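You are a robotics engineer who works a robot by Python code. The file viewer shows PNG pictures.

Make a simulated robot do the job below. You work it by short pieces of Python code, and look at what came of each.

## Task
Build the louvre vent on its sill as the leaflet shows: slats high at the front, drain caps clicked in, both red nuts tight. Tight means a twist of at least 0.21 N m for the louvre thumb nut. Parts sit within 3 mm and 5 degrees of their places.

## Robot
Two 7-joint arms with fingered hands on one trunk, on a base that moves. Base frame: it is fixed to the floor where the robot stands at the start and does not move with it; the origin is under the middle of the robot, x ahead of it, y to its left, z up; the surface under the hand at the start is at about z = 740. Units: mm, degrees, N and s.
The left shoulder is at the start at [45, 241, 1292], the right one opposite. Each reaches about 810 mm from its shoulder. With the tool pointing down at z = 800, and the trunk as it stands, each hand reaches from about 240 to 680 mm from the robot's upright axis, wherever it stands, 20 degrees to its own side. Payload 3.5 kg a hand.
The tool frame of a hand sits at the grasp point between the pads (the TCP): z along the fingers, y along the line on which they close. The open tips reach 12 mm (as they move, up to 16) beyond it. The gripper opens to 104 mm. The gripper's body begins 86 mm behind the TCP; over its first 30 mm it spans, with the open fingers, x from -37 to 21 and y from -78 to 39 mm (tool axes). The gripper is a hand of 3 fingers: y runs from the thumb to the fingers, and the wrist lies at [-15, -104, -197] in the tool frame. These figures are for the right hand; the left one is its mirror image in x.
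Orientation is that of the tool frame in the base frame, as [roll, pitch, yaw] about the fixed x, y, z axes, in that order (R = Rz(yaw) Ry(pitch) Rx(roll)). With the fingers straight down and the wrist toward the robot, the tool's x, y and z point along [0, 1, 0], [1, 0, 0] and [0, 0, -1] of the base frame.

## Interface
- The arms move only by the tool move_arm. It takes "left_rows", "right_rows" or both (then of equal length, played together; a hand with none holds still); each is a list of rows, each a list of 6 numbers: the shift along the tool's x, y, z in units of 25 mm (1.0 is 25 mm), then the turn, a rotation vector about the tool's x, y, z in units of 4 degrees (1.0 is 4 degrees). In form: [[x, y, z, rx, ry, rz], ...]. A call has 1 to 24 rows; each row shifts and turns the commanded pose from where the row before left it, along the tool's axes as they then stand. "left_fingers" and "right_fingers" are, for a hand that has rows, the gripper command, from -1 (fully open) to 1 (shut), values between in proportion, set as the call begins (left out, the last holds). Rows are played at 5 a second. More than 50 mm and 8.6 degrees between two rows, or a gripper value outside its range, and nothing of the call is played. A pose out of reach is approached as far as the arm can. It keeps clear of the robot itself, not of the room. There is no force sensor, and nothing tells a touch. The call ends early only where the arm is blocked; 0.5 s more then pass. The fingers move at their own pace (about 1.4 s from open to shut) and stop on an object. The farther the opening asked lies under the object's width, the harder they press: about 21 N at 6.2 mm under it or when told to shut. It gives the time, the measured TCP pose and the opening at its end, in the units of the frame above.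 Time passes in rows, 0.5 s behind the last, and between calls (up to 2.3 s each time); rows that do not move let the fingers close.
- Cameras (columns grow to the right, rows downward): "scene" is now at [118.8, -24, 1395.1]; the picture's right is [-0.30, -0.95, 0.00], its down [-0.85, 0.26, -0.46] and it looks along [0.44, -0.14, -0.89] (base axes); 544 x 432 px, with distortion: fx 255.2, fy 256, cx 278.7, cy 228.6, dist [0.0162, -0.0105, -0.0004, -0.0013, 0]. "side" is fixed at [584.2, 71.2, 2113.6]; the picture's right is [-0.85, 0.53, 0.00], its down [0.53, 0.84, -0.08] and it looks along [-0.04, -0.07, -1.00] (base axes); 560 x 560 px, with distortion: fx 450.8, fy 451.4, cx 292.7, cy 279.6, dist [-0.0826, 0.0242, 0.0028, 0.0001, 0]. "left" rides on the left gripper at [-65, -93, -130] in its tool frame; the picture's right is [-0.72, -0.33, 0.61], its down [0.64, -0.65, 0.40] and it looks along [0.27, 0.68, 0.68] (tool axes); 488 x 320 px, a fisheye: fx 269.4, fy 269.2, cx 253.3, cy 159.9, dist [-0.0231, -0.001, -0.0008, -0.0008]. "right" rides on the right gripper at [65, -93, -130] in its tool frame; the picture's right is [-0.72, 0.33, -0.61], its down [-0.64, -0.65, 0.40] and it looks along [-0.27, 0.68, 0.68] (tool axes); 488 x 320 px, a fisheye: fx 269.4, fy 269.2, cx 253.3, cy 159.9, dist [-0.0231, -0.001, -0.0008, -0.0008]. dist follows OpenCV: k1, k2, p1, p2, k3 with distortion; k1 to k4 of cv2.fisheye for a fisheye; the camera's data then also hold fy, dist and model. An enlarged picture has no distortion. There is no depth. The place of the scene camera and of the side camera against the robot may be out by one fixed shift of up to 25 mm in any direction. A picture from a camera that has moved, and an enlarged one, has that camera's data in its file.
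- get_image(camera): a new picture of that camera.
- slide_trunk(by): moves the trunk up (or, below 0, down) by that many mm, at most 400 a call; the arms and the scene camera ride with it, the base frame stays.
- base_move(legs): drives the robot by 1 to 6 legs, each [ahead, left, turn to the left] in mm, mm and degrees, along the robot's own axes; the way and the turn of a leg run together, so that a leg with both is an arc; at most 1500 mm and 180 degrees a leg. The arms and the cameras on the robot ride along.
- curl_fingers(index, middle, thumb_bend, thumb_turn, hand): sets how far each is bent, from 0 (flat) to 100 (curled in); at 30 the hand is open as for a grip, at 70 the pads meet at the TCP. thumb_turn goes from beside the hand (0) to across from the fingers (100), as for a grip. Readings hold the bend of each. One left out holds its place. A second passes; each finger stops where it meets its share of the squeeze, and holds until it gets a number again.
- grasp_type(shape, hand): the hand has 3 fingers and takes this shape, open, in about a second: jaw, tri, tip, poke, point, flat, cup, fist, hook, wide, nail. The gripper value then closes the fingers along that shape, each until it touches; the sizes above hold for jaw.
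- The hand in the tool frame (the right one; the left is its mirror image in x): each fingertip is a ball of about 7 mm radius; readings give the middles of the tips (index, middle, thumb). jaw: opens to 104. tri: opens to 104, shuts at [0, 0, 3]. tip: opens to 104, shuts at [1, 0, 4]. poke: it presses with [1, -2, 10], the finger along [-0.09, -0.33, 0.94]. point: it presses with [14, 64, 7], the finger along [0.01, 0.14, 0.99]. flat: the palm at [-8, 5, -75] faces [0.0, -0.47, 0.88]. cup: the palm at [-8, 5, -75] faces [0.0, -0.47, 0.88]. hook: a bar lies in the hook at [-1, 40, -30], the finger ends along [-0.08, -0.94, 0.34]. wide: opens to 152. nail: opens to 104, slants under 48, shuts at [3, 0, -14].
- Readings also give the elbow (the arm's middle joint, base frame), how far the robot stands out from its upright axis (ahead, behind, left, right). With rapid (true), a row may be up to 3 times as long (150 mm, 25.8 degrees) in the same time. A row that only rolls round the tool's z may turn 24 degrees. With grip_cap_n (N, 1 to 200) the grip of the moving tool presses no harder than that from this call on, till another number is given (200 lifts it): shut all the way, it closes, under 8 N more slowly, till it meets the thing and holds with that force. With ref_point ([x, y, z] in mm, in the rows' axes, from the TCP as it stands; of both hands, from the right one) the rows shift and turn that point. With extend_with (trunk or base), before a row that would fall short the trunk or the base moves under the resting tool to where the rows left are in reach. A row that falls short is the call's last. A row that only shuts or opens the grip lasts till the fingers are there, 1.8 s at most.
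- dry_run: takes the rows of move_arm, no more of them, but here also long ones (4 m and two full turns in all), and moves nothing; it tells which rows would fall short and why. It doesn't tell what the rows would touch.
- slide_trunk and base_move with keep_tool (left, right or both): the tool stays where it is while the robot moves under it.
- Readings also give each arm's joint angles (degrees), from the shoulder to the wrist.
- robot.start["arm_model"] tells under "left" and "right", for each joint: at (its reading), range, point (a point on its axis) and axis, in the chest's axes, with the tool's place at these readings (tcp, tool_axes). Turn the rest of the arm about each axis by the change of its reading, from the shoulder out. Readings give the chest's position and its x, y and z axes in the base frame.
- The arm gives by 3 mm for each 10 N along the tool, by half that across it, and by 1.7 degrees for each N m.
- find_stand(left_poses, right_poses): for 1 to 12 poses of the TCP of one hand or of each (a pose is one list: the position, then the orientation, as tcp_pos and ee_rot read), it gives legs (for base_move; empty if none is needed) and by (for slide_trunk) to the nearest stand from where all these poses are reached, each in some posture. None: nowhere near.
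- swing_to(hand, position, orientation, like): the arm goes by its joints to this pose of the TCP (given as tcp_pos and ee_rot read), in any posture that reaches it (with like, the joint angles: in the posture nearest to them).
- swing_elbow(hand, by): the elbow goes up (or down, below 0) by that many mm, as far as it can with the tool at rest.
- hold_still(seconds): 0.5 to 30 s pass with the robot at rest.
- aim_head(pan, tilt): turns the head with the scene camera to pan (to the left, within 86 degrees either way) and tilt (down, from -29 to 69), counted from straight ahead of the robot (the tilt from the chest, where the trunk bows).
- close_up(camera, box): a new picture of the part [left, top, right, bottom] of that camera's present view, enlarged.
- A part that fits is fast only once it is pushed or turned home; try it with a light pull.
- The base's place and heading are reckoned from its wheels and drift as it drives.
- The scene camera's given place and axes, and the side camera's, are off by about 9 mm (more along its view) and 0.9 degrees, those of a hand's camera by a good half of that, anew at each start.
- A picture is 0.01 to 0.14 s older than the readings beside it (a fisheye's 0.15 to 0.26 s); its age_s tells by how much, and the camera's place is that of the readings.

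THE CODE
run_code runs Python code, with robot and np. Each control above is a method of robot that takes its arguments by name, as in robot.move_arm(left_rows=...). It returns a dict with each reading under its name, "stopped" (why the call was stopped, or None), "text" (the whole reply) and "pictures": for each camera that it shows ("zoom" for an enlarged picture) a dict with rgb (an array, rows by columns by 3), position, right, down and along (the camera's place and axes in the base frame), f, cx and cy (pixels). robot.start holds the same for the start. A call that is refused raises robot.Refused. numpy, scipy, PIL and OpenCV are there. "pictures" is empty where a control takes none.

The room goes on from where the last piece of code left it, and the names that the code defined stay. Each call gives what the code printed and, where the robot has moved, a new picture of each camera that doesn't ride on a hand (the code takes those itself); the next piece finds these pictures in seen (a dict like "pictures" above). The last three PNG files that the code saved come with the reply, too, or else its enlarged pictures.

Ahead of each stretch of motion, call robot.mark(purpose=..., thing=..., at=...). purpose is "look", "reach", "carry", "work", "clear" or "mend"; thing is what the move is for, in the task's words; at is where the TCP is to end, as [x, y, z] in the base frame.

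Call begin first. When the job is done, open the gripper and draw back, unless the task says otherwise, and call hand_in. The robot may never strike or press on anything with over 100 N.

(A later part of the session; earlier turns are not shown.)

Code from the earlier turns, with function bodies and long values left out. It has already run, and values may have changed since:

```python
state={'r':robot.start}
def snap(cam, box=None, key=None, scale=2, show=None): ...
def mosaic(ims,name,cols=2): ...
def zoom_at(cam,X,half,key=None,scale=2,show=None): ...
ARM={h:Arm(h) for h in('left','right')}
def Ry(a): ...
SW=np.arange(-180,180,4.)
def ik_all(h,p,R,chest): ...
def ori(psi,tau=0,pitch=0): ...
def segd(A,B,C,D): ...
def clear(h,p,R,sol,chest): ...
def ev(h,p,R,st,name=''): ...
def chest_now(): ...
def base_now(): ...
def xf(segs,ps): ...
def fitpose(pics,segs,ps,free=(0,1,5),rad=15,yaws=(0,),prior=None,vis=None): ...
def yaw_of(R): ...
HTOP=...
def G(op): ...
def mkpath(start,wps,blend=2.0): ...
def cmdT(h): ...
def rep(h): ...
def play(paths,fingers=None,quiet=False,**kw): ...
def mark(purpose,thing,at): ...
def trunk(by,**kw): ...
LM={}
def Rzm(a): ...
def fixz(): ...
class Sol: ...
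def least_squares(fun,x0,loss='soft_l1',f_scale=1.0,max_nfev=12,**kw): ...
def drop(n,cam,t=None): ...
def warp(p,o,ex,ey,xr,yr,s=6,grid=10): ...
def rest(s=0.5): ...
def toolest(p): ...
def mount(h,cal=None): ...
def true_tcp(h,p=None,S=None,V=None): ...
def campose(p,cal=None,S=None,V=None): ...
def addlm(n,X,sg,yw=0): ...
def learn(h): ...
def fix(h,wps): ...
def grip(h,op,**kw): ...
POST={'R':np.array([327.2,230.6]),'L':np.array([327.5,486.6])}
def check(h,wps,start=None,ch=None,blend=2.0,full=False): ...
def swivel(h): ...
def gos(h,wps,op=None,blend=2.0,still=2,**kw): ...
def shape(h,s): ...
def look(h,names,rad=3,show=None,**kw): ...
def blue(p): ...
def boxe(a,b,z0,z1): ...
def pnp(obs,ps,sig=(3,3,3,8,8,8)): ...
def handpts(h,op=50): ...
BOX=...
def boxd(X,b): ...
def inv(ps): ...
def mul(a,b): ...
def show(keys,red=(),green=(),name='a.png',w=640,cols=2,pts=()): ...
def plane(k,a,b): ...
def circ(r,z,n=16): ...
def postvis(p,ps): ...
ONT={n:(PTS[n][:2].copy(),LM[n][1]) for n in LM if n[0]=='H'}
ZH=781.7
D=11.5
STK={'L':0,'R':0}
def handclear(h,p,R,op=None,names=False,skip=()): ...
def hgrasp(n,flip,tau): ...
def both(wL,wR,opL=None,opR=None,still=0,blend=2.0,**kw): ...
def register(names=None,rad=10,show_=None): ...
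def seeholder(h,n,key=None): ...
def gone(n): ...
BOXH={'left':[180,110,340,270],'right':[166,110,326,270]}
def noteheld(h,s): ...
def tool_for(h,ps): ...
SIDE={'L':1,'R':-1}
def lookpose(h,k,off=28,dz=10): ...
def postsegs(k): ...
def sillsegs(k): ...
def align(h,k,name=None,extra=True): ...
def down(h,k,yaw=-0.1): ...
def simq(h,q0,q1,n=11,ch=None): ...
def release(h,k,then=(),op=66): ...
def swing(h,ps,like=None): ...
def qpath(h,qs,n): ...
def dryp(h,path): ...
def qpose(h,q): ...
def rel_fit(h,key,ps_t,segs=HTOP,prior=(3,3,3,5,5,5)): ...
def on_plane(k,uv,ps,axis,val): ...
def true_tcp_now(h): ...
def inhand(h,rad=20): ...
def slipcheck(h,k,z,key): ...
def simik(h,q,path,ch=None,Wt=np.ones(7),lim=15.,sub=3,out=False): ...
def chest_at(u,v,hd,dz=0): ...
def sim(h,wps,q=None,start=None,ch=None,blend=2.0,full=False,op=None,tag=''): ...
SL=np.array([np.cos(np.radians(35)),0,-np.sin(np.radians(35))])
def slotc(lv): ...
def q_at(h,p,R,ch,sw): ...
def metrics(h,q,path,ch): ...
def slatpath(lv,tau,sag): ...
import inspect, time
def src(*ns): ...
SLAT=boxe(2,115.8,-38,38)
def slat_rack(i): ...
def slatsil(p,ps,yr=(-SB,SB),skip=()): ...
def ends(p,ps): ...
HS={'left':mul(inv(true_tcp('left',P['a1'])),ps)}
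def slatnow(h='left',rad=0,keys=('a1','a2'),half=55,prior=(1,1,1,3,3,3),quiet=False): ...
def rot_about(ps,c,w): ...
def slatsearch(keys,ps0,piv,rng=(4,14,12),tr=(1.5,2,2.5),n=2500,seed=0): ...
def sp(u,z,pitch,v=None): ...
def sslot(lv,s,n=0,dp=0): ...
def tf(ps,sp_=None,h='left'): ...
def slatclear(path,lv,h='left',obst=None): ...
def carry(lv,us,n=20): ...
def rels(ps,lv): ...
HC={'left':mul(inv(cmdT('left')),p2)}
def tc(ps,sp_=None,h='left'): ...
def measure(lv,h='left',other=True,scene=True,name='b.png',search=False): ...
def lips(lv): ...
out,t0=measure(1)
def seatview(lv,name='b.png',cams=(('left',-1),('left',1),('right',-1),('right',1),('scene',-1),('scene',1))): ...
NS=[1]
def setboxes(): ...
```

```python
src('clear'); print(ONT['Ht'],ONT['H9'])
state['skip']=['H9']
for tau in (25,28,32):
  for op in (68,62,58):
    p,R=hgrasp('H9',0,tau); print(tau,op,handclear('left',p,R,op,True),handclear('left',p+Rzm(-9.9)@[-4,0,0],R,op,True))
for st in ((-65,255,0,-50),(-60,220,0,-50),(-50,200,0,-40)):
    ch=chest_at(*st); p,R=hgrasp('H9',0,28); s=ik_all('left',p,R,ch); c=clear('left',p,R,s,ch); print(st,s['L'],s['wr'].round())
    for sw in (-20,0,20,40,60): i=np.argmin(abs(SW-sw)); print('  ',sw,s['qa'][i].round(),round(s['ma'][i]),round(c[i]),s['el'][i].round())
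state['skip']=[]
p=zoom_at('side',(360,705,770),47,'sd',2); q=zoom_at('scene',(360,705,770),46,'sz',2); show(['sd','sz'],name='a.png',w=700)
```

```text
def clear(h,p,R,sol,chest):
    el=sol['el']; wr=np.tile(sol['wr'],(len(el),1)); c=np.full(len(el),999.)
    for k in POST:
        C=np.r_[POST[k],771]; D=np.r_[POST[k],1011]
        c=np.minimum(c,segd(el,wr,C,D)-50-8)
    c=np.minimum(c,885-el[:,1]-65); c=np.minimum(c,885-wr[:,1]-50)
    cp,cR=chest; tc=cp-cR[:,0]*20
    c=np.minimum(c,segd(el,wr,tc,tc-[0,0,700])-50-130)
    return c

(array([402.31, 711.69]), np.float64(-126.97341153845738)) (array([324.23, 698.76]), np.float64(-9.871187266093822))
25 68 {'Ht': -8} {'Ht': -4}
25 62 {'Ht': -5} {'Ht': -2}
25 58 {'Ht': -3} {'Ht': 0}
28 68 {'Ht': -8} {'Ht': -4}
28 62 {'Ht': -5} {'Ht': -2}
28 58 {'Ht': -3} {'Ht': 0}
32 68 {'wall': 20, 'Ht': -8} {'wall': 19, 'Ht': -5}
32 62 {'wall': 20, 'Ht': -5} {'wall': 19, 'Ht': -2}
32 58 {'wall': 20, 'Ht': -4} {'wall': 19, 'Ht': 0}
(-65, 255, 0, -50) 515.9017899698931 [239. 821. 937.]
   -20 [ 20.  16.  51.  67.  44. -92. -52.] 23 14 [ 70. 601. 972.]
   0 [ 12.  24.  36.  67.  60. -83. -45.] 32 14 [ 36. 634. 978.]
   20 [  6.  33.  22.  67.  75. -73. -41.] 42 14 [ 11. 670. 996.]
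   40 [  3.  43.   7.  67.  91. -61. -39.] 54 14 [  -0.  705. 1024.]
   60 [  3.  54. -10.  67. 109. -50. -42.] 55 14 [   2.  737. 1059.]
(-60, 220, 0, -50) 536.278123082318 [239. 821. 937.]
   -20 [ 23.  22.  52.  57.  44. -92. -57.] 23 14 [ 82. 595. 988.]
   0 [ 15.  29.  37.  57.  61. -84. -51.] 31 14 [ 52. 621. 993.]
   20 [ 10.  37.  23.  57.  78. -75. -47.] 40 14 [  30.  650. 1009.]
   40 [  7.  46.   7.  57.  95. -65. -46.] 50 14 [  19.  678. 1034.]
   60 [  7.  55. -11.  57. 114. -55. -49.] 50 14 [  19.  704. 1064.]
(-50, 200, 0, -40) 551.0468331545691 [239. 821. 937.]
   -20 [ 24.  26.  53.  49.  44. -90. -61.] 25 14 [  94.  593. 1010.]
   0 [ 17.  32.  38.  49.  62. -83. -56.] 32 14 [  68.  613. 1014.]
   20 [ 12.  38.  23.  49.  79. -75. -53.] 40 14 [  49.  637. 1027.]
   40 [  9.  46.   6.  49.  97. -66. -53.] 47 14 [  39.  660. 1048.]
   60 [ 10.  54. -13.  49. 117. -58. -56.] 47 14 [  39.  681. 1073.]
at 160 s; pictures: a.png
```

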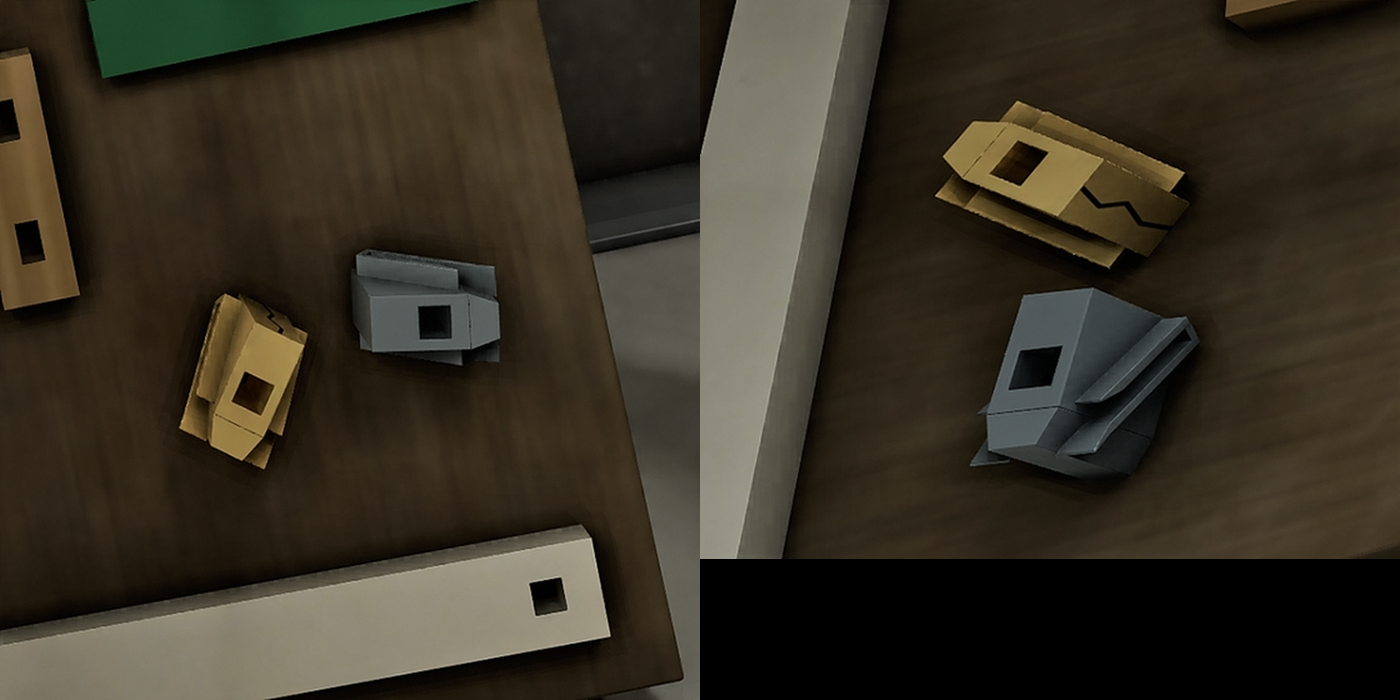

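```python
def pscore(h,p,R,ch,sws=(5,75),br='a'):
    s=ik_all(h,np.array(p,float),R,ch)
    if s is None: return -50
    q=s['q'+br]; m=np.minimum(q-ARM[h].rng[:,0],ARM[h].rng[:,1]-q); m[:,3]=np.minimum(m[:,3],q[:,3]-12); el=s['el']; wr=np.tile(s['wr'],(len(el),1))
    c=np.minimum(893-72-el[:,1],segd(el,wr,ch[0]-ch[1][:,0]*25,ch[0]-ch[1][:,0]*25-[0,0,700])-185)
    for k in POST: c=np.minimum(c,segd(el,wr,np.r_[POST[k],771],np.r_[POST[k],1012])-53+5)
    sc=np.minimum(np.minimum(m.min(1),np.abs(q[:,5])+3),c); ok=(SW>=sws[0])&(SW<=sws[1]); return sc[ok].max()
def phase(poses,b,dzs=range(-140,261,20)):
    r=[(min(pscore(*x[:3],chest_at(*b,dz),*x[3:]) for x in poses),dz) for dz in dzs]; return max(r)
def placeposes(h,k,lv,psi,tau): return [(h,np.r_[POST[k]+[0,SIDE[k]*32],1053],ori(psi,tau)),(h,np.r_[POST[k],940],ori(psi,tau)),(h,np.r_[POST[k],769.4+42*lv-D],ori(psi,tau))]
def slatposes(lv,h='left',tau=10): w=slatpath(lv,tau,7); return [(h,x[0],x[1],(20,90)) for x in (w[0],w[2],w[4],w[5])]
PH={'pick':[('left',*hgrasp('H9',0,28)),('right',*hgrasp('H4',0,-30))],'place':placeposes('left','L',2,0,28)+placeposes('right','R',2,0,-30),'slat':slatposes(2)}
res=[]
for u in (-130,-110,-90,-70):
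    for v in (200,225,250):
        for hd in (-10,0):
            r={k:phase(x,(u,v,hd),range(-140,1,20) if k=='pick' else range(-40,161,20)) for k,x in PH.items()}; res.append((min(x[0] for x in r.values()),u,v,hd,{k:(round(x[0]),x[1]) for k,x in r.items()}))
for r in sorted(res,key=lambda r:-r[0])[:12]: print(r)
```

```text
(np.float64(30.03049289175716), -110, 200, 0, {'pick': (37, -140), 'place': (30, 120), 'slat': (35, -20)})
(np.float64(29.079621934546196), -90, 200, 0, {'pick': (47, -140), 'place': (29, 140), 'slat': (36, 0)})
(np.float64(28.81539620303263), -110, 225, 0, {'pick': (35, -140), 'place': (29, 120), 'slat': (35, 0)})
(np.float64(28.204597990384492), -70, 200, 0, {'pick': (50, -140), 'place': (28, 160), 'slat': (33, 0)})
(np.float64(27.79530864961521), -90, 225, 0, {'pick': (45, -140), 'place': (28, 140), 'slat': (30, 40)})
(np.float64(25.01969406595419), -70, 200, -10, {'pick': (36, -140), 'place': (25, 140), 'slat': (30, 40)})
(np.float64(23.19421747258309), -130, 200, 0, {'pick': (23, -140), 'place': (31, 100), 'slat': (36, -20)})
(np.float64(21.419843908331984), -110, 250, 0, {'pick': (32, -140), 'place': (28, 120), 'slat': (21, 60)})
(np.float64(21.314458222032606), -90, 200, -10, {'pick': (21, -140), 'place': (26, 120), 'slat': (31, 20)})
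(np.float64(20.39696680693872), -130, 225, 0, {'pick': (20, -140), 'place': (31, 100), 'slat': (35, 0)})
(np.float64(20.11495577185397), -70, 225, 0, {'pick': (52, -140), 'place': (27, 160), 'slat': (20, 80)})
(np.float64(20.036191280157226), -70, 225, -10, {'pick': (34, -140), 'place': (24, 140), 'slat': (20, 80)})
at 160 s; pictures: none, as the robot has not moved
```

```python
b=base_now(); DZ=-130
pL,RL=hgrasp('H9',0,28); pR,RR=hgrasp('H4',0,-30)
c,Rc=cmdT('left')
state['skip']=['louvre']
WL=[(c-SL*40,Rc,20),((235,380,900),ori(0,10,35)),((225,500,945),ori(0,18,10)),((270,640,955),ori(-8,26)),(pL+[0,0,52-DZ],RL)]
qL=sim('left',WL,op=40,full=True)
WR=[((380,60,900),ori(7,-32)),(pR+[0,0,52-DZ],RR)]
qR=sim('right',WR,op=68,full=True)
ch2=chest_at(*b,DZ); state['skip']=['H9','H4']
for h,q,p,R in (('left',qL,pL,RL),('right',qR,pR,RR)):
    q=simik(h,q,[(p+[0,0,52],R)],ch2); q=sim(h,[(p,R)],q=q,ch=ch2,op=60)
    ch3=chest_at(*b,90); q=simik(h,q,[(p+[0,0,220],R)],ch3); k=h[0].upper(); tau=28 if h=='left' else -30
    lp=np.r_[POST[k]+[0,SIDE[k]*32],1053]
    q=sim(h,[((p+lp)/2*[1,1,0]+[0,0,1050],ori(0,tau)),(lp,ori(0,tau)),(np.r_[POST[k],1050],ori(0,tau)),(np.r_[POST[k],842],ori(0,tau))],q=q,ch=ch3,op=52)
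state['skip']=[]
```

```text
[289. 358. 817.] [   7.   22.  -63.   69. -115.  -63.  145.] [ -51.  575. 1004.] {}
[277. 358. 825.] [   5.   24.  -63.   74. -114.  -63.  143.] [ -61.  584. 1007.] {}
[263. 360. 838.] [   2.   27.  -62.   82. -112.  -61.  138.] [ -76.  599. 1012.] {}
[254. 364. 853.] [  -2.   31.  -58.   93. -104.  -55.  130.] [ -94.  618. 1021.] {}
[247. 370. 871.] [ -6.  34. -53. 106. -89. -48. 116.] [-112.  634. 1031.] {}
[240. 377. 888.] [ -9.  37. -50. 117. -70. -46.  99.] [-120.  648. 1040.] {}
[235. 395. 904.] [ -8.  43. -48. 127. -51. -49.  89.] [-112.  675. 1059.] {}
[231. 428. 918.] [ -6.  54. -44. 134. -33. -50.  87.] [ -96.  716. 1098.] {}
[228. 465. 932.] [ -4.  67. -40. 137. -16. -46.  90.] [ -79.  754. 1157.] {}
[230. 504. 943.] [ -3.  80. -37. 135.  -2. -36.  94.] [ -66.  778. 1221.] {}
[240. 545. 948.] [ -0.  89. -37. 128.  11. -21.  91.] [ -60.  785. 1268.] {}
[253. 588. 951.] [ -8.  93. -27. 117.  63.  -9.  43.] [ -56.  785. 1288.] {}
[270. 629. 954.] [ -8.  89. -21. 105. 120. -20. -14.] [ -58.  785. 1272.] {}
[294. 666. 954.] [  2.  78. -18.  91. 117. -39. -19.] [ -56.  777. 1220.] {}
[316. 690. 953.] [ 14.  71. -20.  79. 114. -50. -23.] [ -36.  765. 1190.] {}
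[324. 699. 952.] [ 18.  69. -21.  75. 113. -54. -25.] [ -26.  760. 1182.] {}
 left 16 rows; margin 7 (j4) min|q6| 9 err 0.4 {} q [18, 69, -21, 75, 113, -54, -25] elbow [ -26.  760. 1182.]
[290.  93. 815.] [  9.  38. -36.  97.  48. -31.  31.] [ -37. -172. 1048.] {}
[312.  85. 836.] [ 13.  40. -36.  97.  51. -34.  31.] [ -19. -177. 1055.] {}
[342.  74. 864.] [ 19.  41. -36.  96.  55. -38.  29.] [   4. -181. 1066.] {}
[373.  64. 890.] [ 26.  41. -36.  93.  60. -43.  26.] [  29. -181. 1077.] {}
[408.  55. 910.] [ 33.  39. -37.  86.  64. -46.  21.] [  58. -172. 1087.] {}
[447.  49. 924.] [ 40.  35. -37.  76.  68. -49.  15.] [  90. -156. 1098.] {}
[486.  42. 938.] [ 48.  30. -38.  63.  72. -51.   7.] [ 124. -134. 1115.] {}
[515.  37. 949.] [ 55.  26. -38.  51.  74. -53.  -0.] [ 151. -113. 1134.] {}
[525.  35. 952.] [ 58.  24. -37.  46.  75. -53.  -3.] [ 161. -104. 1143.] {}
 right 9 rows; margin 44 (j4) min|q6| 31 err 0.0 {} q [58, 24, -37, 46, 75, -53, -3] elbow [ 161. -104. 1143.]
 left 4 rows; margin 52 (j5) min|q6| 54 err 0.0 {'Ht': -4} q [22, 61, -22, 66, 111, -54, -32] elbow [ -16.  742. 1020.]
 left 12 rows; margin 32 (j4) min|q6| 16 err 0.0 {'postL': 14} q [19, 44, -52, 75, 64, -16, 21] elbow [   5.  674. 1165.]
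 right 4 rows; margin 25 (j4) min|q6| 49 err 0.0 {} q [63, 17, -34, 27, 79, -49, -19] elbow [ 172.  -71. 1014.]
 right 14 rows; margin 31 (j4) min|q6| 30 err 0.0 {'postR': 17} q [19, 15, -53, 73, 9, -30, 64] elbow [  25.  -53. 1105.]
at 160 s; pictures: none, as the robot has not moved
```

```python
def pathscore(h,q,start,wps,ch,op,extra=None,detail=False,capm=25,capc=22,swend=None):
    path=mkpath(start,wps); Q=simik(h,q,path,ch,out=True,sub=2); qq=np.array([x[0] for x in Q]); el=np.array([x[2] for x in Q]); wr=np.array([x[3] for x in Q])
    m=np.minimum(qq-ARM[h].rng[:,0],ARM[h].rng[:,1]-qq); m[:,3]=np.minimum(m[:,3],qq[:,3]-10); tc_=ch[0]-ch[1][:,0]*25
    d=dict(m=m.min(),q6=np.abs(qq[:,5]).min(),post=min(segd(el,wr,np.r_[POST[k],771],np.r_[POST[k],1012]).min()-48 for k in POST),torso=segd(el,wr,tc_,tc_-[0,0,700]).min()-185,wall=893-72-el[:,1].max(),
           hand=min(handclear(h,p,R,op) for p,R in path),err=max(x[1] for x in Q),rows=len(path),jump=np.abs(np.diff(np.r_[[q],qq],axis=0)).max())
    if extra: d['extra']=extra(path,Q)
    pen=lambda v,c:max(0,c-v)**2/c
    s=pen(d['m'],capm)+pen(d['q6'],28)+sum(pen(d[k],capc)*2 for k in('post','torso','wall','hand'))+(pen(d['extra'],capc)*2 if extra else 0)+d['err']*3+max(0,d['jump']-22)*0.3
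    L=sum(np.linalg.norm(a[0]-b_[0]) for a,b_ in zip([start]+path[:-1],path)); s+=0.25*len(path)+L/250
    return (s,{k:round(float(v)) for k,v in d.items()},qq[-1]) if detail else s
def optpath(h,pre,vias,post,q=None,start=None,ch=None,op=50,extra=None,n=260,sig=(25,25,25,10,8,10),seed=0,**kw):
    """vias: (u,v,z,psi,tau,pitch); pre and post: fixed waypoints"""
    ch=ch or chest_now(); q=np.array(state['r'][h+'_joint angles']) if q is None else q
    if start is None: p,R,_,_=ARM[h].fk(q); start=(ch[1]@p+ch[0],ch[1]@R)
    rs=np.random.RandomState(seed); x=np.array(vias,float); mk=lambda x:list(pre)+[(v[:3].copy(),ori(*v[3:])) for v in x]+list(post)
    f=pathscore(h,q,start,mk(x),ch,op,extra,**kw); t0=time.time()
    for i in range(n):
        y=x+rs.randn(*x.shape)*sig*(rs.rand(*x.shape)<0.45)*(1.3-i/n); g=pathscore(h,q,start,mk(y),ch,op,extra,**kw)
        if g<f: x,f=y,g
        if time.time()-t0>25: break
    s,d,qe=pathscore(h,q,start,mk(x),ch,op,extra,True,**kw); print(h,'score',round(s,1),d,'vias',x.round().astype(int).tolist(),'q',qe.round().astype(int).tolist(),i); return mk(x),qe
state['skip']=['louvre']
WL,qL=optpath('left',[(c-SL*40,Rc,20)],[(235,400,860,0,10,30),(235,520,870,0,12,5),(280,650,900,-8,22,0)],[(pL+[0,0,52-DZ],RL)],op=45)
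sim('left',WL,op=45,full=True)
```

```text
left score 6.6 {'m': 25, 'q6': 42, 'post': 127, 'torso': 63, 'wall': 51, 'hand': 23, 'err': 0, 'rows': 19, 'jump': 21} vias [[230, 474, 785, 2, -1, 40], [259, 538, 876, -11, 7, -15], [295, 660, 914, -11, 23, -11]] q [30, 75, -43, 75, 126, -47, -30] 193
[289. 358. 817.] [   7.   22.  -63.   69. -115.  -63.  145.] [ -51.  575. 1004.] {}
[277. 358. 825.] [   5.   24.  -63.   74. -114.  -63.  143.] [ -61.  584. 1007.] {}
[263. 366. 831.] [   2.   27.  -62.   79. -113.  -62.  139.] [ -75.  597. 1011.] {}
[252. 390. 824.] [  -1.   30.  -59.   85. -107.  -60.  135.] [ -92.  612. 1018.] {}
[243. 423. 808.] [ -5.  33. -55.  90. -99. -56. 129.] [-107.  628. 1027.] {}
[235. 456. 795.] [ -8.  36. -52.  94. -89. -53. 123.] [-118.  642. 1036.] {}
[233. 477. 793.] [-10.  40. -48. 100. -76. -49. 113.] [-122.  660. 1049.] {}
[236. 488. 804.] [ -9.  46. -46. 108. -57. -45. 100.] [-113.  684. 1067.] {}
[240. 497. 817.] [ -4.  52. -47. 114. -37. -45.  89.] [ -91.  709. 1090.] {}
[244. 506. 830.] [  3.  58. -50. 118. -17. -45.  79.] [ -65.  729. 1115.] {}
[248. 515. 843.] [ 12.  63. -53. 119.   3. -46.  70.] [ -42.  742. 1139.] {'postL': 26}
[252. 524. 856.] [ 22.  66. -56. 118.  24. -47.  58.] [ -22.  749. 1159.] {'postL': 23}
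[257. 534. 868.] [ 30.  67. -58. 114.  43. -50.  46.] [  -6.  751. 1171.] {'postL': 25}
[265. 558. 881.] [ 34.  69. -58. 109.  59. -49.  34.] [  -3.  757. 1187.] {}
[276. 596. 894.] [ 34.  73. -56. 102.  76. -43.  19.] [ -12.  765. 1205.] {}
[289. 637. 908.] [ 34.  75. -53.  92.  96. -42.   0.] [ -17.  769. 1214.] {}
[305. 671. 927.] [ 32.  76. -49.  83. 113. -44. -16.] [ -19.  770. 1216.] {}
[319. 692. 945.] [ 30.  75. -44.  77. 123. -46. -27.] [ -20.  770. 1214.] {}
[324. 699. 952.] [ 30.  75. -43.  75. 126. -47. -30.] [ -19.  769. 1213.] {}
 left 19 rows; margin 25 (j4) min|q6| 42 err 0.0 {'postL': 23} q [30, 75, -43, 75, 126, -47, -30] elbow [ -19.  769. 1213.]
at 160 s; pictures: none, as the robot has not moved
```

```python
def jsim(h,q0,q1,ch=None,op=50,full=False,extra=None):
    ch=ch or chest_now(); worst={}; X=[]
    for a in np.linspace(0,1,21):
        q=np.array(q0)*(1-a)+np.array(q1)*a; p,R,pts,ax=ARM[h].fk(q); p=ch[1]@p+ch[0]; R=ch[1]@R; el=ch[1]@pts[3]+ch[0]; wr=ch[1]@pts[5]+ch[0]; X.append(p)
        d=handclear(h,p,R,op,True); tc_=ch[0]-ch[1][:,0]*25
        for k in POST: d['arm'+k]=round(float(segd(el[None],wr[None],np.r_[POST[k],771],np.r_[POST[k],1012])[0]-53))
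        d['elbowwall']=round(893-el[1]-72); d['torso']=round(float(segd(el[None],wr[None],tc_,tc_-[0,0,700])[0]-185))
        if extra: d['extra']=round(extra(p,R))
        for k,v in d.items():
            if v<30: worst[k]=min(worst.get(k,99),v)
        if full and round(a*20)%2==0: print(p.round(),R[:,2].round(2),el.round(),{k:v for k,v in d.items() if v<30})
    X=np.array(X); n=(X[-1]-X[0])/np.linalg.norm(X[-1]-X[0]); dv=np.linalg.norm(np.cross(X-X[0],n),axis=1).max()
    print('swing',worst,'dev',round(dv),'sink',round(min(X[0,2],X[-1,2])-X[:,2].min()),'umax',X[:,0].max().round())
for back in (45,70):
    q0=sim('left',[(c-SL*back,Rc,20)],op=30)
    for sw in (10,30,45):
        q1=q_at('left',pL+[0,0,52-DZ],RL,chest_now(),sw); print(back,sw,q1.round()); jsim('left',q0,q1,op=30,full=(sw==30))
```

```text
left 5 rows; margin 27 (j7) min|q6| 63 err 0.0 {} q [2, 27, -63, 81, -114, -63, 139] elbow [ -78.  598. 1011.]
45 10 [ 20.  35.  27.  75.  65. -90. -26.]
swing {'postL': -9, 'stackL': 9, 'H9': 5} dev 184 sink 49 umax 338.0
45 30 [ 15.  46.  14.  75.  80. -78. -22.]
[256. 359. 841.] [ 0.88 -0.19 -0.44] [ -78.  598. 1011.] {}
[306. 474. 819.] [ 0.82  0.19 -0.55] [ -68.  609. 1016.] {'postL': -8, 'stackL': 26}
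[321. 584. 800.] [ 0.6   0.48 -0.64] [ -59.  620. 1022.] {}
[309. 672. 784.] [ 0.29  0.62 -0.73] [ -50.  631. 1029.] {'H9': 4}
[284. 731. 770.] [-0.01  0.6  -0.8 ] [ -42.  642. 1037.] {'H9': 8}
[260. 759. 762.] [-0.25  0.46 -0.85] [ -35.  653. 1045.] {}
[247. 762. 764.] [-0.39  0.26 -0.88] [ -29.  664. 1054.] {}
[250. 748. 780.] [-0.44  0.04 -0.9 ] [ -24.  675. 1064.] {}
[269. 727. 816.] [-0.4  -0.16 -0.9 ] [ -19.  685. 1074.] {'H9': 19}
[297. 709. 873.] [-0.27 -0.32 -0.91] [ -16.  695. 1085.] {}
[324. 699. 952.] [-0.08 -0.46 -0.88] [ -14.  705. 1096.] {}
swing {'postL': -8, 'stackL': 18, 'sill': 28, 'H9': -7} dev 214 sink 79 umax 324.0
45 45 [ 13.  55.   2.  75.  93. -68. -22.]
swing {'postL': -2, 'sill': 24, 'board': 23, 'stackL': 19, 'H9': -9} dev 235 sink 99 umax 324.0
 left 6 rows; margin 27 (j7) min|q6| 63 err 0.0 {} q [-1, 30, -62, 87, -114, -64, 135] elbow [ -93.  610. 1017.]
70 10 [ 20.  35.  27.  75.  65. -90. -26.]
swing {'postL': 0, 'stackL': 22, 'H9': 12} dev 179 sink 57 umax 326.0
70 30 [ 15.  46.  14.  75.  80. -78. -22.]
[235. 359. 855.] [ 0.88 -0.19 -0.44] [ -93.  610. 1017.] {}
[288. 471. 829.] [ 0.81  0.18 -0.55] [ -82.  619. 1021.] {'postL': 9}
[308. 578. 807.] [ 0.6   0.47 -0.64] [ -71.  629. 1026.] {}
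[301. 666. 790.] [ 0.3   0.62 -0.73] [ -61.  639. 1032.] {'H9': 14}
[279. 726. 776.] [ 0.    0.61 -0.79] [ -51.  649. 1040.] {'H9': 5}
[257. 757. 768.] [-0.24  0.48 -0.84] [ -42.  658. 1047.] {}
[245. 761. 769.] [-0.39  0.28 -0.88] [ -35.  668. 1056.] {}
[249. 749. 785.] [-0.44  0.06 -0.9 ] [ -28.  678. 1065.] {}
[267. 728. 819.] [-0.4  -0.14 -0.91] [ -22.  687. 1075.] {'H9': 22}
[296. 709. 875.] [-0.28 -0.31 -0.91] [ -17.  696. 1086.] {}
[324. 699. 952.] [-0.08 -0.46 -0.88] [ -14.  705. 1096.] {}
swing {'postL': 9, 'H9': -4} dev 209 sink 88 umax 324.0
70 45 [ 13.  55.   2.  75.  93. -68. -22.]
swing {'postL': 16, 'stackL': 25, 'H9': -9} dev 231 sink 109 umax 324.0
at 160 s; pictures: none, as the robot has not moved
```

```python
ex=lambda path,Q: min(22-(Q[-1][2][2]-1130)/6, 22+(min(p[2] for p,R in path[2:])-812))
best=None
for seed,v0 in enumerate(([(235,400,860,0,10,30),(235,520,870,0,12,5),(280,650,900,-8,22,0)],[(235,400,850,-15,5,25),(235,500,860,-25,10,0),(280,650,900,-20,20,-5)],[(225,450,840,-10,0,50),(235,620,850,-20,5,20),(290,690,900,-15,15,0)])):
    W,q=optpath('left',[(c-SL*40,Rc,20)],v0,[(pL+[0,0,52-DZ],RL)],op=45,extra=ex,seed=seed,n=200); globals()[f'W{seed}']=W
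```

```text
left score 7.3 {'m': 24, 'q6': 46, 'post': 125, 'torso': 58, 'wall': 87, 'hand': 22, 'err': 0, 'rows': 21, 'jump': 18, 'extra': 22} vias [[294, 401, 809, -7, -23, 16], [207, 533, 842, -13, -2, -13], [309, 576, 871, -17, 19, -20]] q [13, 56, 1, 75, 94, -67, -22] 179
left score 8.9 {'m': 21, 'q6': 48, 'post': 87, 'torso': 34, 'wall': 86, 'hand': 25, 'err': 0, 'rows': 24, 'jump': 16, 'extra': 21} vias [[136, 406, 810, -16, -8, 27], [240, 531, 815, 12, -15, -14], [293, 623, 922, -25, 33, -22]] q [13, 56, 1, 75, 94, -67, -22] 155
left score 26.7 {'m': 16, 'q6': 15, 'post': 215, 'torso': 35, 'wall': 67, 'hand': 26, 'err': 0, 'rows': 28, 'jump': 32, 'extra': 16} vias [[262, 474, 810, 14, -23, 47], [249, 607, 950, -24, 34, 26], [293, 631, 877, -19, 14, 29]] q [15, 65, -13, 75, -73, 57, 156] 144
at 160 s; pictures: none, as the robot has not moved
```

```python
_HP={}
def handclear(h,p,R,op=None,names=False,skip=()):
    op=state.get('op',40) if op is None else op
    if (h,op) not in _HP: _HP[h,op]=handpts(h,op)
    a=_HP[h,op]; X=np.array(p)+a[:,:3]@R.T; d={}; skip=set(skip)|set(state.get('skip',()))
    for k in POST: d['post'+k]=(boxd(X,((POST[k][0]-6,POST[k][1]-6,769),(POST[k][0]+6,POST[k][1]+6,1012)))-a[:,3]).min()
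    far=a[:,2]<-25
    for k in BOX:
        if k in skip: continue
        f=far if k in('sill','board') else slice(None); d[k]=(boxd(X[f],BOX[k])-a[f,3]).min()
    zl=(X[:,2]-a[:,3]).min()
    if zl<ZH+35:
        for k,(xy,b) in ONT.items():
            if k in skip or np.hypot(*(xy-np.array(p)[:2]))>260: continue
            Y=(X-[*xy,0])@Rzm(b); d[k]=(np.minimum(boxd(Y,((-26,-11,739),(26,11,ZH))),boxd(Y,((-26,-19,739),(26,19,ZH-8))))-a[:,3]).min()
    k=min((k for k in d if k not in skip),key=d.get); return {k:round(v) for k,v in d.items() if v<30 and k not in skip} if names else d[k]
state['skip']=[]
q0=sim('left',[(c-SL*55,Rc,20)],op=30)
for seed,v0 in enumerate(([(230,410,830,-7,-20,20),(207,533,842,-13,-2,-13),(309,590,880,-17,19,-20)],[(215,420,830,-10,-15,15),(260,580,860,-15,10,-20)])):
    W,q=optpath('left',[],v0,[(pL+[0,0,52-DZ],RL)],q=q0,op=45,extra=ex,seed=seed,n=300); globals()[f'W{seed}']=W
```

```text
left 5 rows; margin 27 (j7) min|q6| 63 err 0.0 {'louvre': -10} q [1, 28, -62, 84, -114, -63, 137] elbow [ -84.  603. 1013.]
left score 7.1 {'m': 24, 'q6': 45, 'post': 109, 'torso': 39, 'wall': 106, 'hand': 23, 'err': 0, 'rows': 21, 'jump': 19, 'extra': 26} vias [[213, 371, 828, -16, -24, -8], [196, 513, 824, -19, -13, -21], [274, 580, 870, -18, 15, -19]] q [14, 49, 10, 75, 85, -74, -22] 205
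left score 7.5 {'m': 22, 'q6': 55, 'post': 109, 'torso': 26, 'wall': 79, 'hand': 24, 'err': 0, 'rows': 21, 'jump': 16, 'extra': 21} vias [[225, 407, 846, -2, -10, 48], [283, 582, 856, 27, 10, -30]] q [13, 58, -2, 75, 97, -65, -22] 258
at 160 s; pictures: none, as the robot has not moved
```

```python
c,Rc=cmdT('left')
mark('clear','slat',c-SL*55)
play({'left':[(c+SL*1.0,Rc)]*2+mkpath((c+SL*1.0,Rc),[(c-SL*55,Rc,22)],1.0)},{'left':G(24)})
mark('reach','slat holder',pL)
both(W1,WR,opL=60,opR=68)
ps=sslot(1,24); register(['sNR','bFR','H3','H7','bNR','sgNR','sgNL','sNL'])
ks=seatview(1,cams=(('scene',-1),('scene',1),('side',-1),('side',1)))
p2,e,c=fitpose(['v0','v1'],None,sslot(1,24),free=(0,1,2,3,4,5),rad=0,vis=ends,prior=(2,2,2,1,1,1)); print(e,c); rels(p2,1)
```

```text
left t=162.1 tcp [247.12 359.83 845.2 ] off cmd [-0.58  1.32 -1.17] [0.13 0.13 0.05] open 26.2 q [1, 28, -63, 83, -113, -63, 137] elbow [ -86.  601. 1011.] chest z 1293.0
left t=166.6 tcp [325.58 697.84 952.5 ] off cmd [ 1.35 -0.92  0.3 ] [ 0.15 -0.3  -0.18] open 58.3 q [13, 58, -2, 75, 97, -64, -22] elbow [ -27.  740. 1134.] chest z 1292.9
right t=166.6 tcp [524.89  36.24 951.8 ] off cmd [ 0.22  0.82 -0.4 ] [ 0.16  0.29 -0.08] open 68.9 q [58, 23, -37, 45, 74, -53, -4] elbow [ 165. -100. 1142.] chest z 1292.9
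scene {'sNR': ([-0.6, 0.2], np.float64(18.3), 'ok'), 'bFR': ([-0.3, -0.3], np.float64(28.6), 'ok'), 'H3': ([-0.1, -0.3], np.float64(29.2), 'ok')}
scene {'H7': ([-0.6, -0.4], np.float64(16.9), 'ok'), 'bNR': ([0.4, -0.3], np.float64(22.5), 'ok'), 'sgNR': ([-0.4, -0.5], np.float64(16.9), 'ok'), 'sgNL': ([0.1, -0.6], np.float64(19.3), 'ok'), 'sNL': ([-3.8, -0.5], np.float64(10.1), 'ok')}
stand 3 [0.88 1.2  0.26]
('scene', 166.6) [0.   0.   0.05 0.05 0.   0.  ]
rms 1.14 [('sNL', ('scene', 166.6), 3.1)]
base [-126.52  241.43   -0.09]
0.1463261607103912 98
leading corners (s,n,v): right 25.8 -0.9 -0.2  left 25.3 -0.7 -0.2  turn (about normal, length, slot) [ 0.12  0.94 -0.05]
at 167 s; pictures: scene, side, b.png
```

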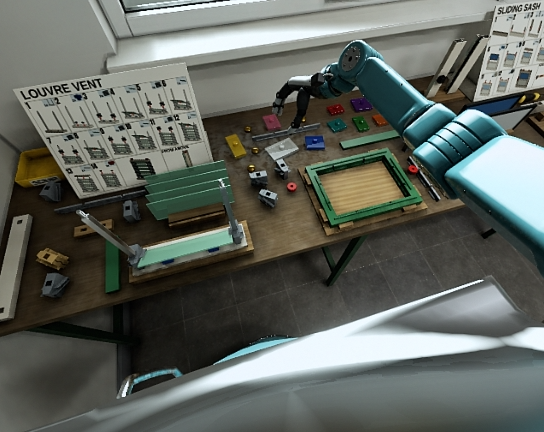

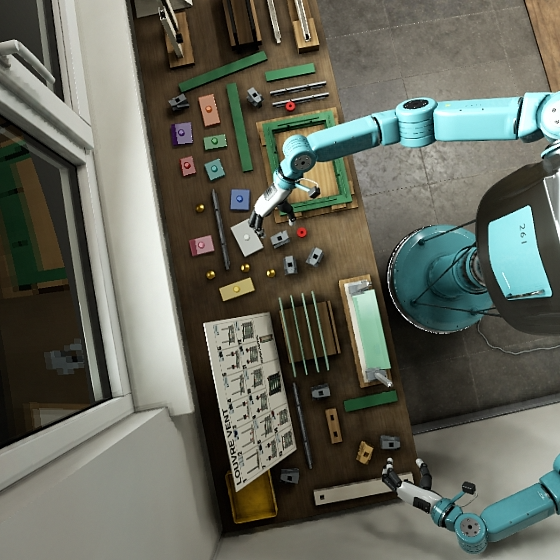

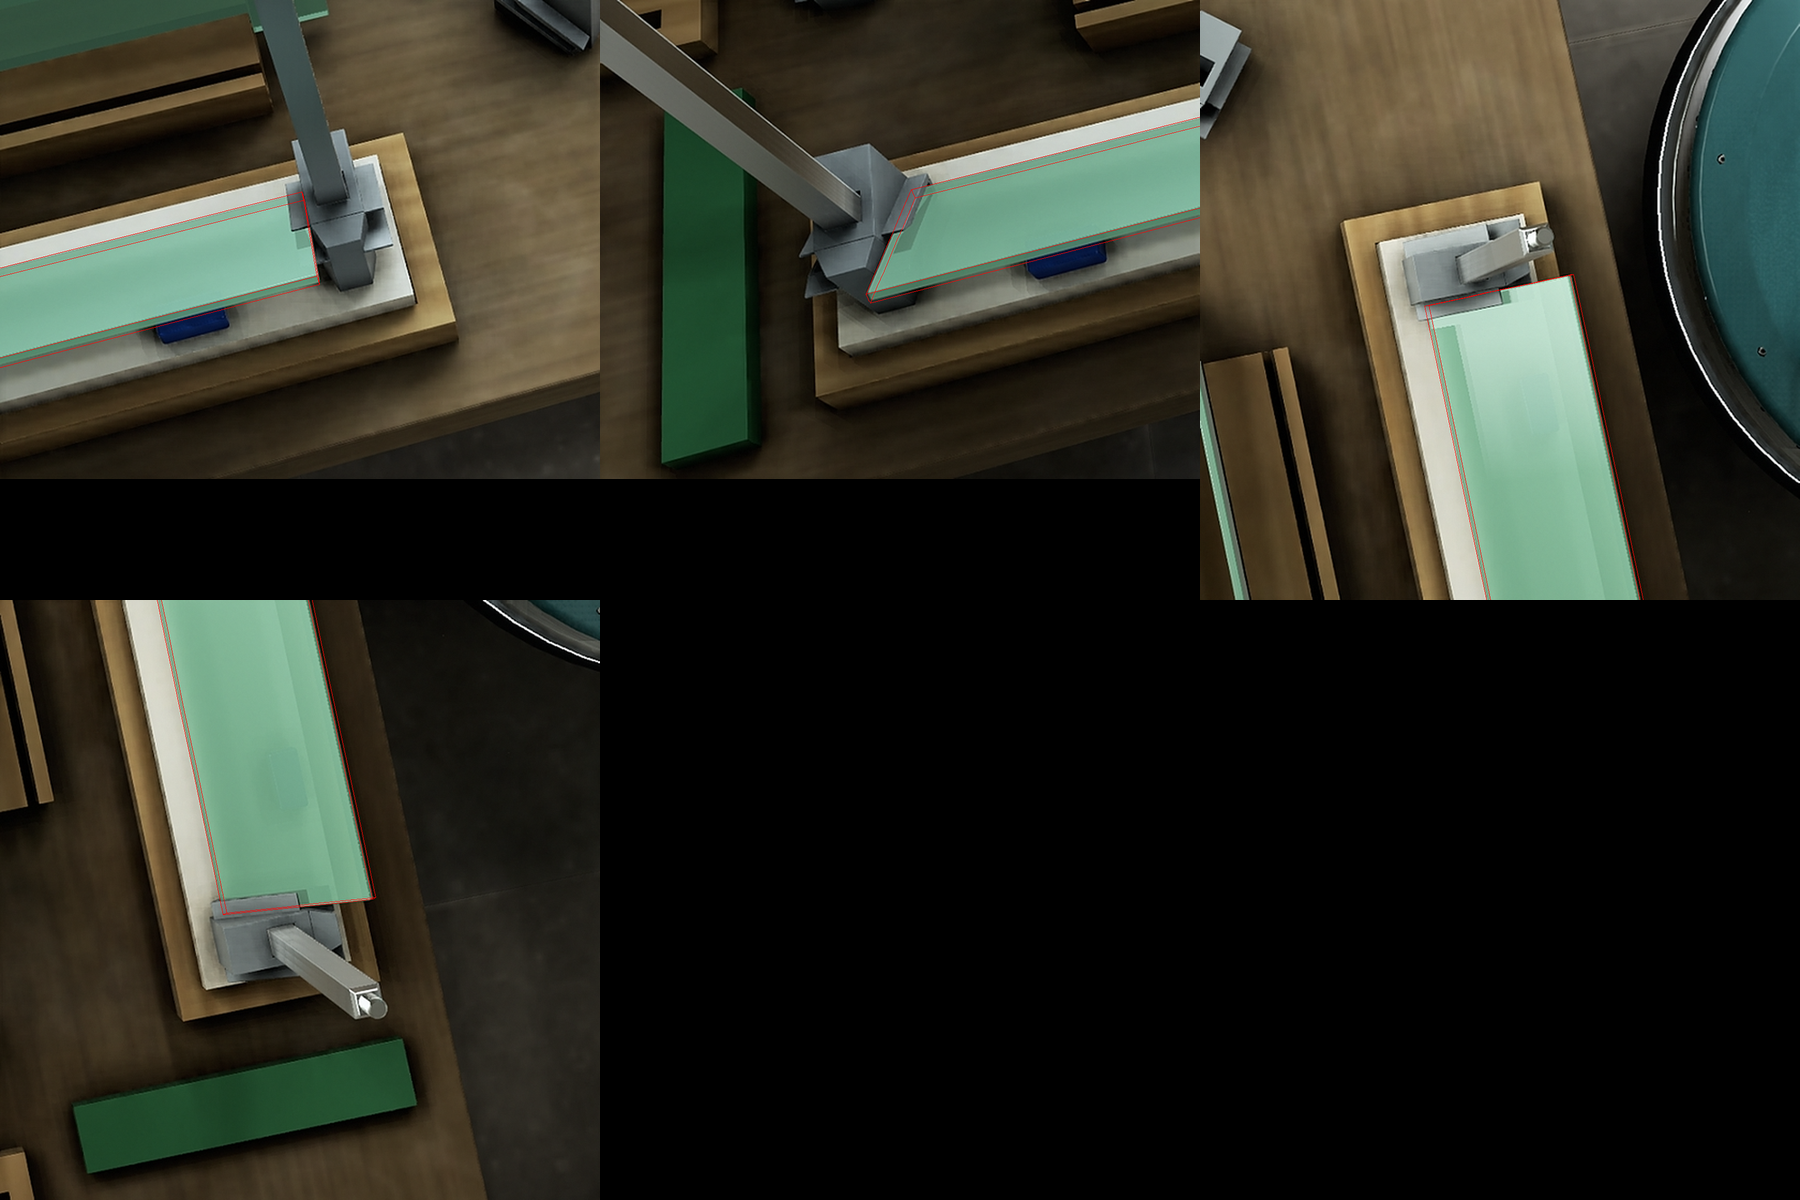

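```python
drop('sNL','scene'); LM.pop('sNL'); LM.pop('sFL',None); LM.pop('bFL',None); register(['sNR','bFR','H3','H7','bNR','sgNR','sgNL','H2'])
trunk(-126); rep('left'); rep('right'); rest(0.5)
i1=look('left',['H9','Ht','sgNL','sgFL','sgNR','sgFR','skNL','skNR','skFL','H7','H10']); i2=look('right',['H4','H3','H2','bFR','H7']); mosaic(i1+i2,'c.png',7)
psL=seeholder('left','H9'); psR=seeholder('right','H4'); learn('left'); learn('right')
snap('left',None,'l1',2,'a.png'); snap('right',None,'r1',2,'b.png')
```

```text
scene {'sNR': ([-0.2, 0.5], np.float64(18.4), 'ok'), 'bFR': ([0.0, 0.0], np.float64(28.7), 'ok'), 'H3': ([0.1, -0.0], np.float64(29.4), 'ok')}
scene {'H7': ([-0.1, -0.0], np.float64(16.8), 'ok'), 'bNR': ([0.4, -0.2], np.float64(22.5), 'ok'), 'sgNR': ([-0.2, -0.1], np.float64(17.3), 'ok'), 'sgNL': ([0.3, -0.1], np.float64(19.4), 'ok'), 'H2': ([0.1, -0.1], np.float64(28.7), 'ok')}
stand 3 [0.43 1.   0.28]
('scene', 166.6) [ 0.    0.   -0.01  0.05 -0.02  0.  ]
rms 0.26 []
base [-126.88  241.09   -0.07]
trunk None [20.5, 248.4, 1166.9] [0.9248, -0.3454, -0.1597] [-262.0, 492.0]
left t=168.8 tcp [323.89 696.86 827.2 ] off cmd [0. 0. 0.] [0. 0. 0.] open 58.3 q [8, 54, 13, 82, 91, -70, -20] elbow [-22. 728. 990.] chest z 1166.9
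right t=168.8 tcp [524.47  35.07 827.  ] off cmd [0. 0. 0.] [0. 0. 0.] open 68.9 q [51, 22, -20, 62, 59, -62, 2] elbow [ 161. -107.  972.] chest z 1166.9
left {'H9': ([-0.1, -0.8], np.float64(3.5), 'ok'), 'Ht': ([-0.3, -0.8], np.float64(2.1), 'BAD'), 'sgNL': ([0.3, -1.2], np.float64(11.4), 'ok'), 'sgFL': ([0.1, -1.1], np.float64(17.1), 'ok'), 'sgNR': ([-0.1, -1.2], np.float64(9.2), 'ok'), 'sgFR': ([-0.1, -1.1], np.float64(16.0), 'ok'), 'skNL': ([-0.1, -4.8], np.float64(17.8), 'ok'), 'skNR': ([-2.1, -0.1], np.float64(13.3), 'ok'), 'skFL': ([-1.8, -3.0], np.float64(3.5), 'ok'), 'H7': ([0.3, -1.0], np.float64(27.4), 'ok'), 'H10': ([0.8, -0.6], np.float64(0.5), 'BAD')}
right {'H4': ([-0.2, -0.6], np.float64(10.1), 'ok'), 'H3': ([-0.3, -0.7], np.float64(15.3), 'ok'), 'H2': ([-0.3, -0.6], np.float64(13.7), 'ok'), 'bFR': ([-0.5, -0.6], np.float64(12.5), 'ok')}
left H9 seen at [-0.19  0.13  0.  ] 0.6 0.19 120
right H4 seen at [0.04 0.   0.  ] -0.1 0.08 132
left true-cmd [ 0.39  1.78 -1.1 ] [ 0.09 -0.01 -0.02]
right true-cmd [ 0.99  1.2  -0.48] [ 0.04 -0.   -0.12]
at 169 s; pictures: scene, side, c.png, a.png, b.png
```

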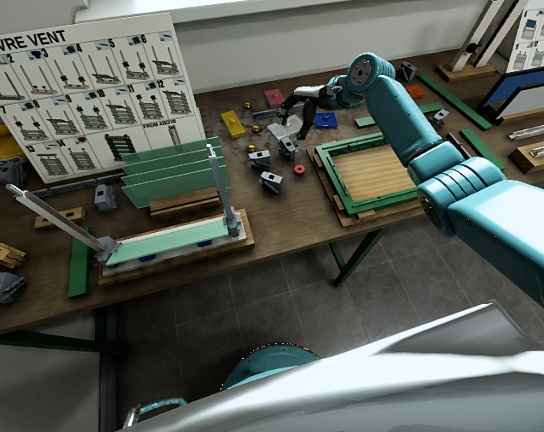

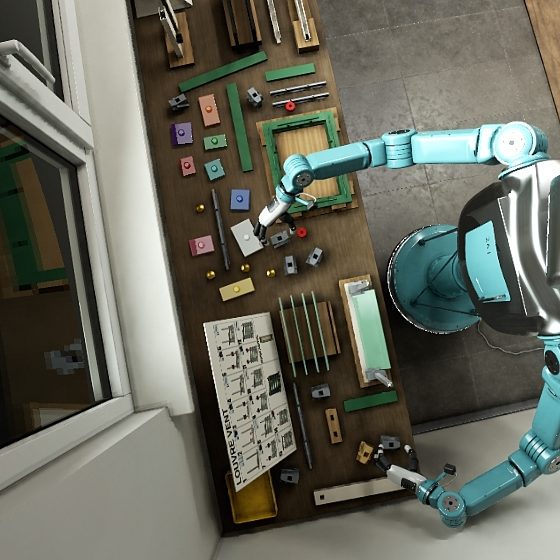

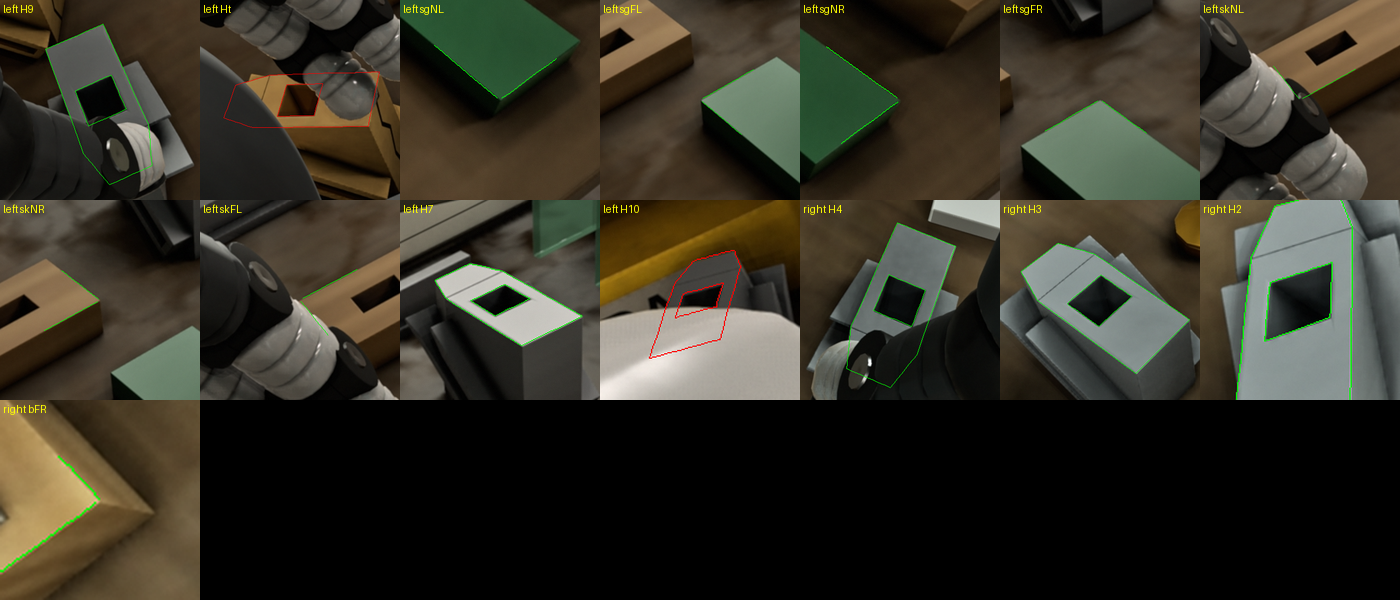

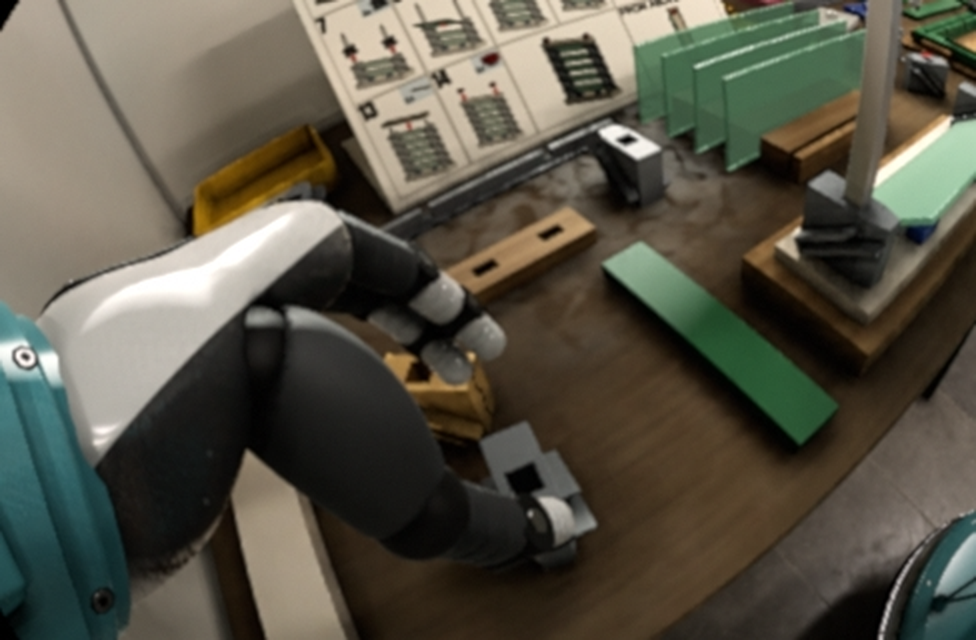

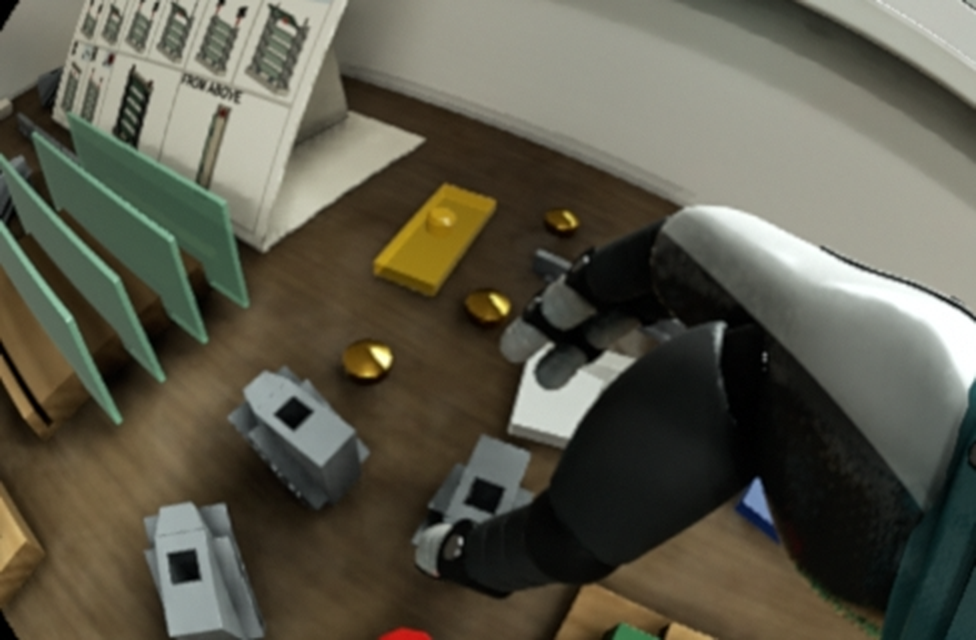

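```python
def chest_at(u,v,hd,dz=0):
    R=Rzm(hd); pit=3.9-dz*0.042 if dz<0 else max(0,3.9-dz*0.026); return np.array([u,v,0])+R@[26.5+(pit-3.9)*6.4,0,1293.3+dz], R@Ry(pit)
print(chest_now()[0],chest_at(*base_now(),-126)[0])
for n in ('skNL','skFL'): drop(n,'left')
gL=np.r_[psL[0][:2],ZH-D]+psL[1]@[-0.5,0,0]; gR=np.r_[psR[0][:2],ZH-D]
RL=ori(yaw_of(psL[1])-0.3,28); RR=ori(yaw_of(psR[1]),-30)
mark('reach','slat holder',gL)
both(fix('left',[(gL+[0,0,22],RL,22),(gL,RL,10)]),fix('right',[(gR+[0,0,22],RR,22),(gR,RR,10)]),blend=1.5,still=1)
snap('left',BOXH['left'],'leftG',2); snap('right',BOXH['right'],'rightG',2)
show(['leftG','rightG'],xf(HTOP,psL)+xf(HTOP,psR),name='a.png',w=700); print(state['r']['left_fingertips'],state['r']['right_fingertips'])
```

```text
[ -66.17  241.51 1166.8 ] [ -66.51  241.02 1167.3 ]
left t=170.9 tcp [324.74 698.03 769.5 ] off cmd [ 1.58  0.83 -1.8 ] [-0.19  0.12 -0.38] open 58.3 q [10, 49, 10, 73, 90, -68, -29] elbow [-14. 712. 970.] chest z 1166.8
right t=170.9 tcp [524.47  35.07 770.1 ] off cmd [ 0.76  0.85 -0.58] [-0.04 -0.11  0.26] open 68.9 q [50, 20, -19, 52, 62, -56, -8] elbow [162. -93. 965.] chest z 1166.8
[[-7.0, 37.3, 4.0], [11.4, 36.8, 3.7], [-0.5, -37.7, 3.7]] [[6.4, 40.8, 4.3], [-11.2, 40.8, 3.6], [-0.2, -42.5, 2.9]]
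at 171 s; pictures: scene, side, a.png
```

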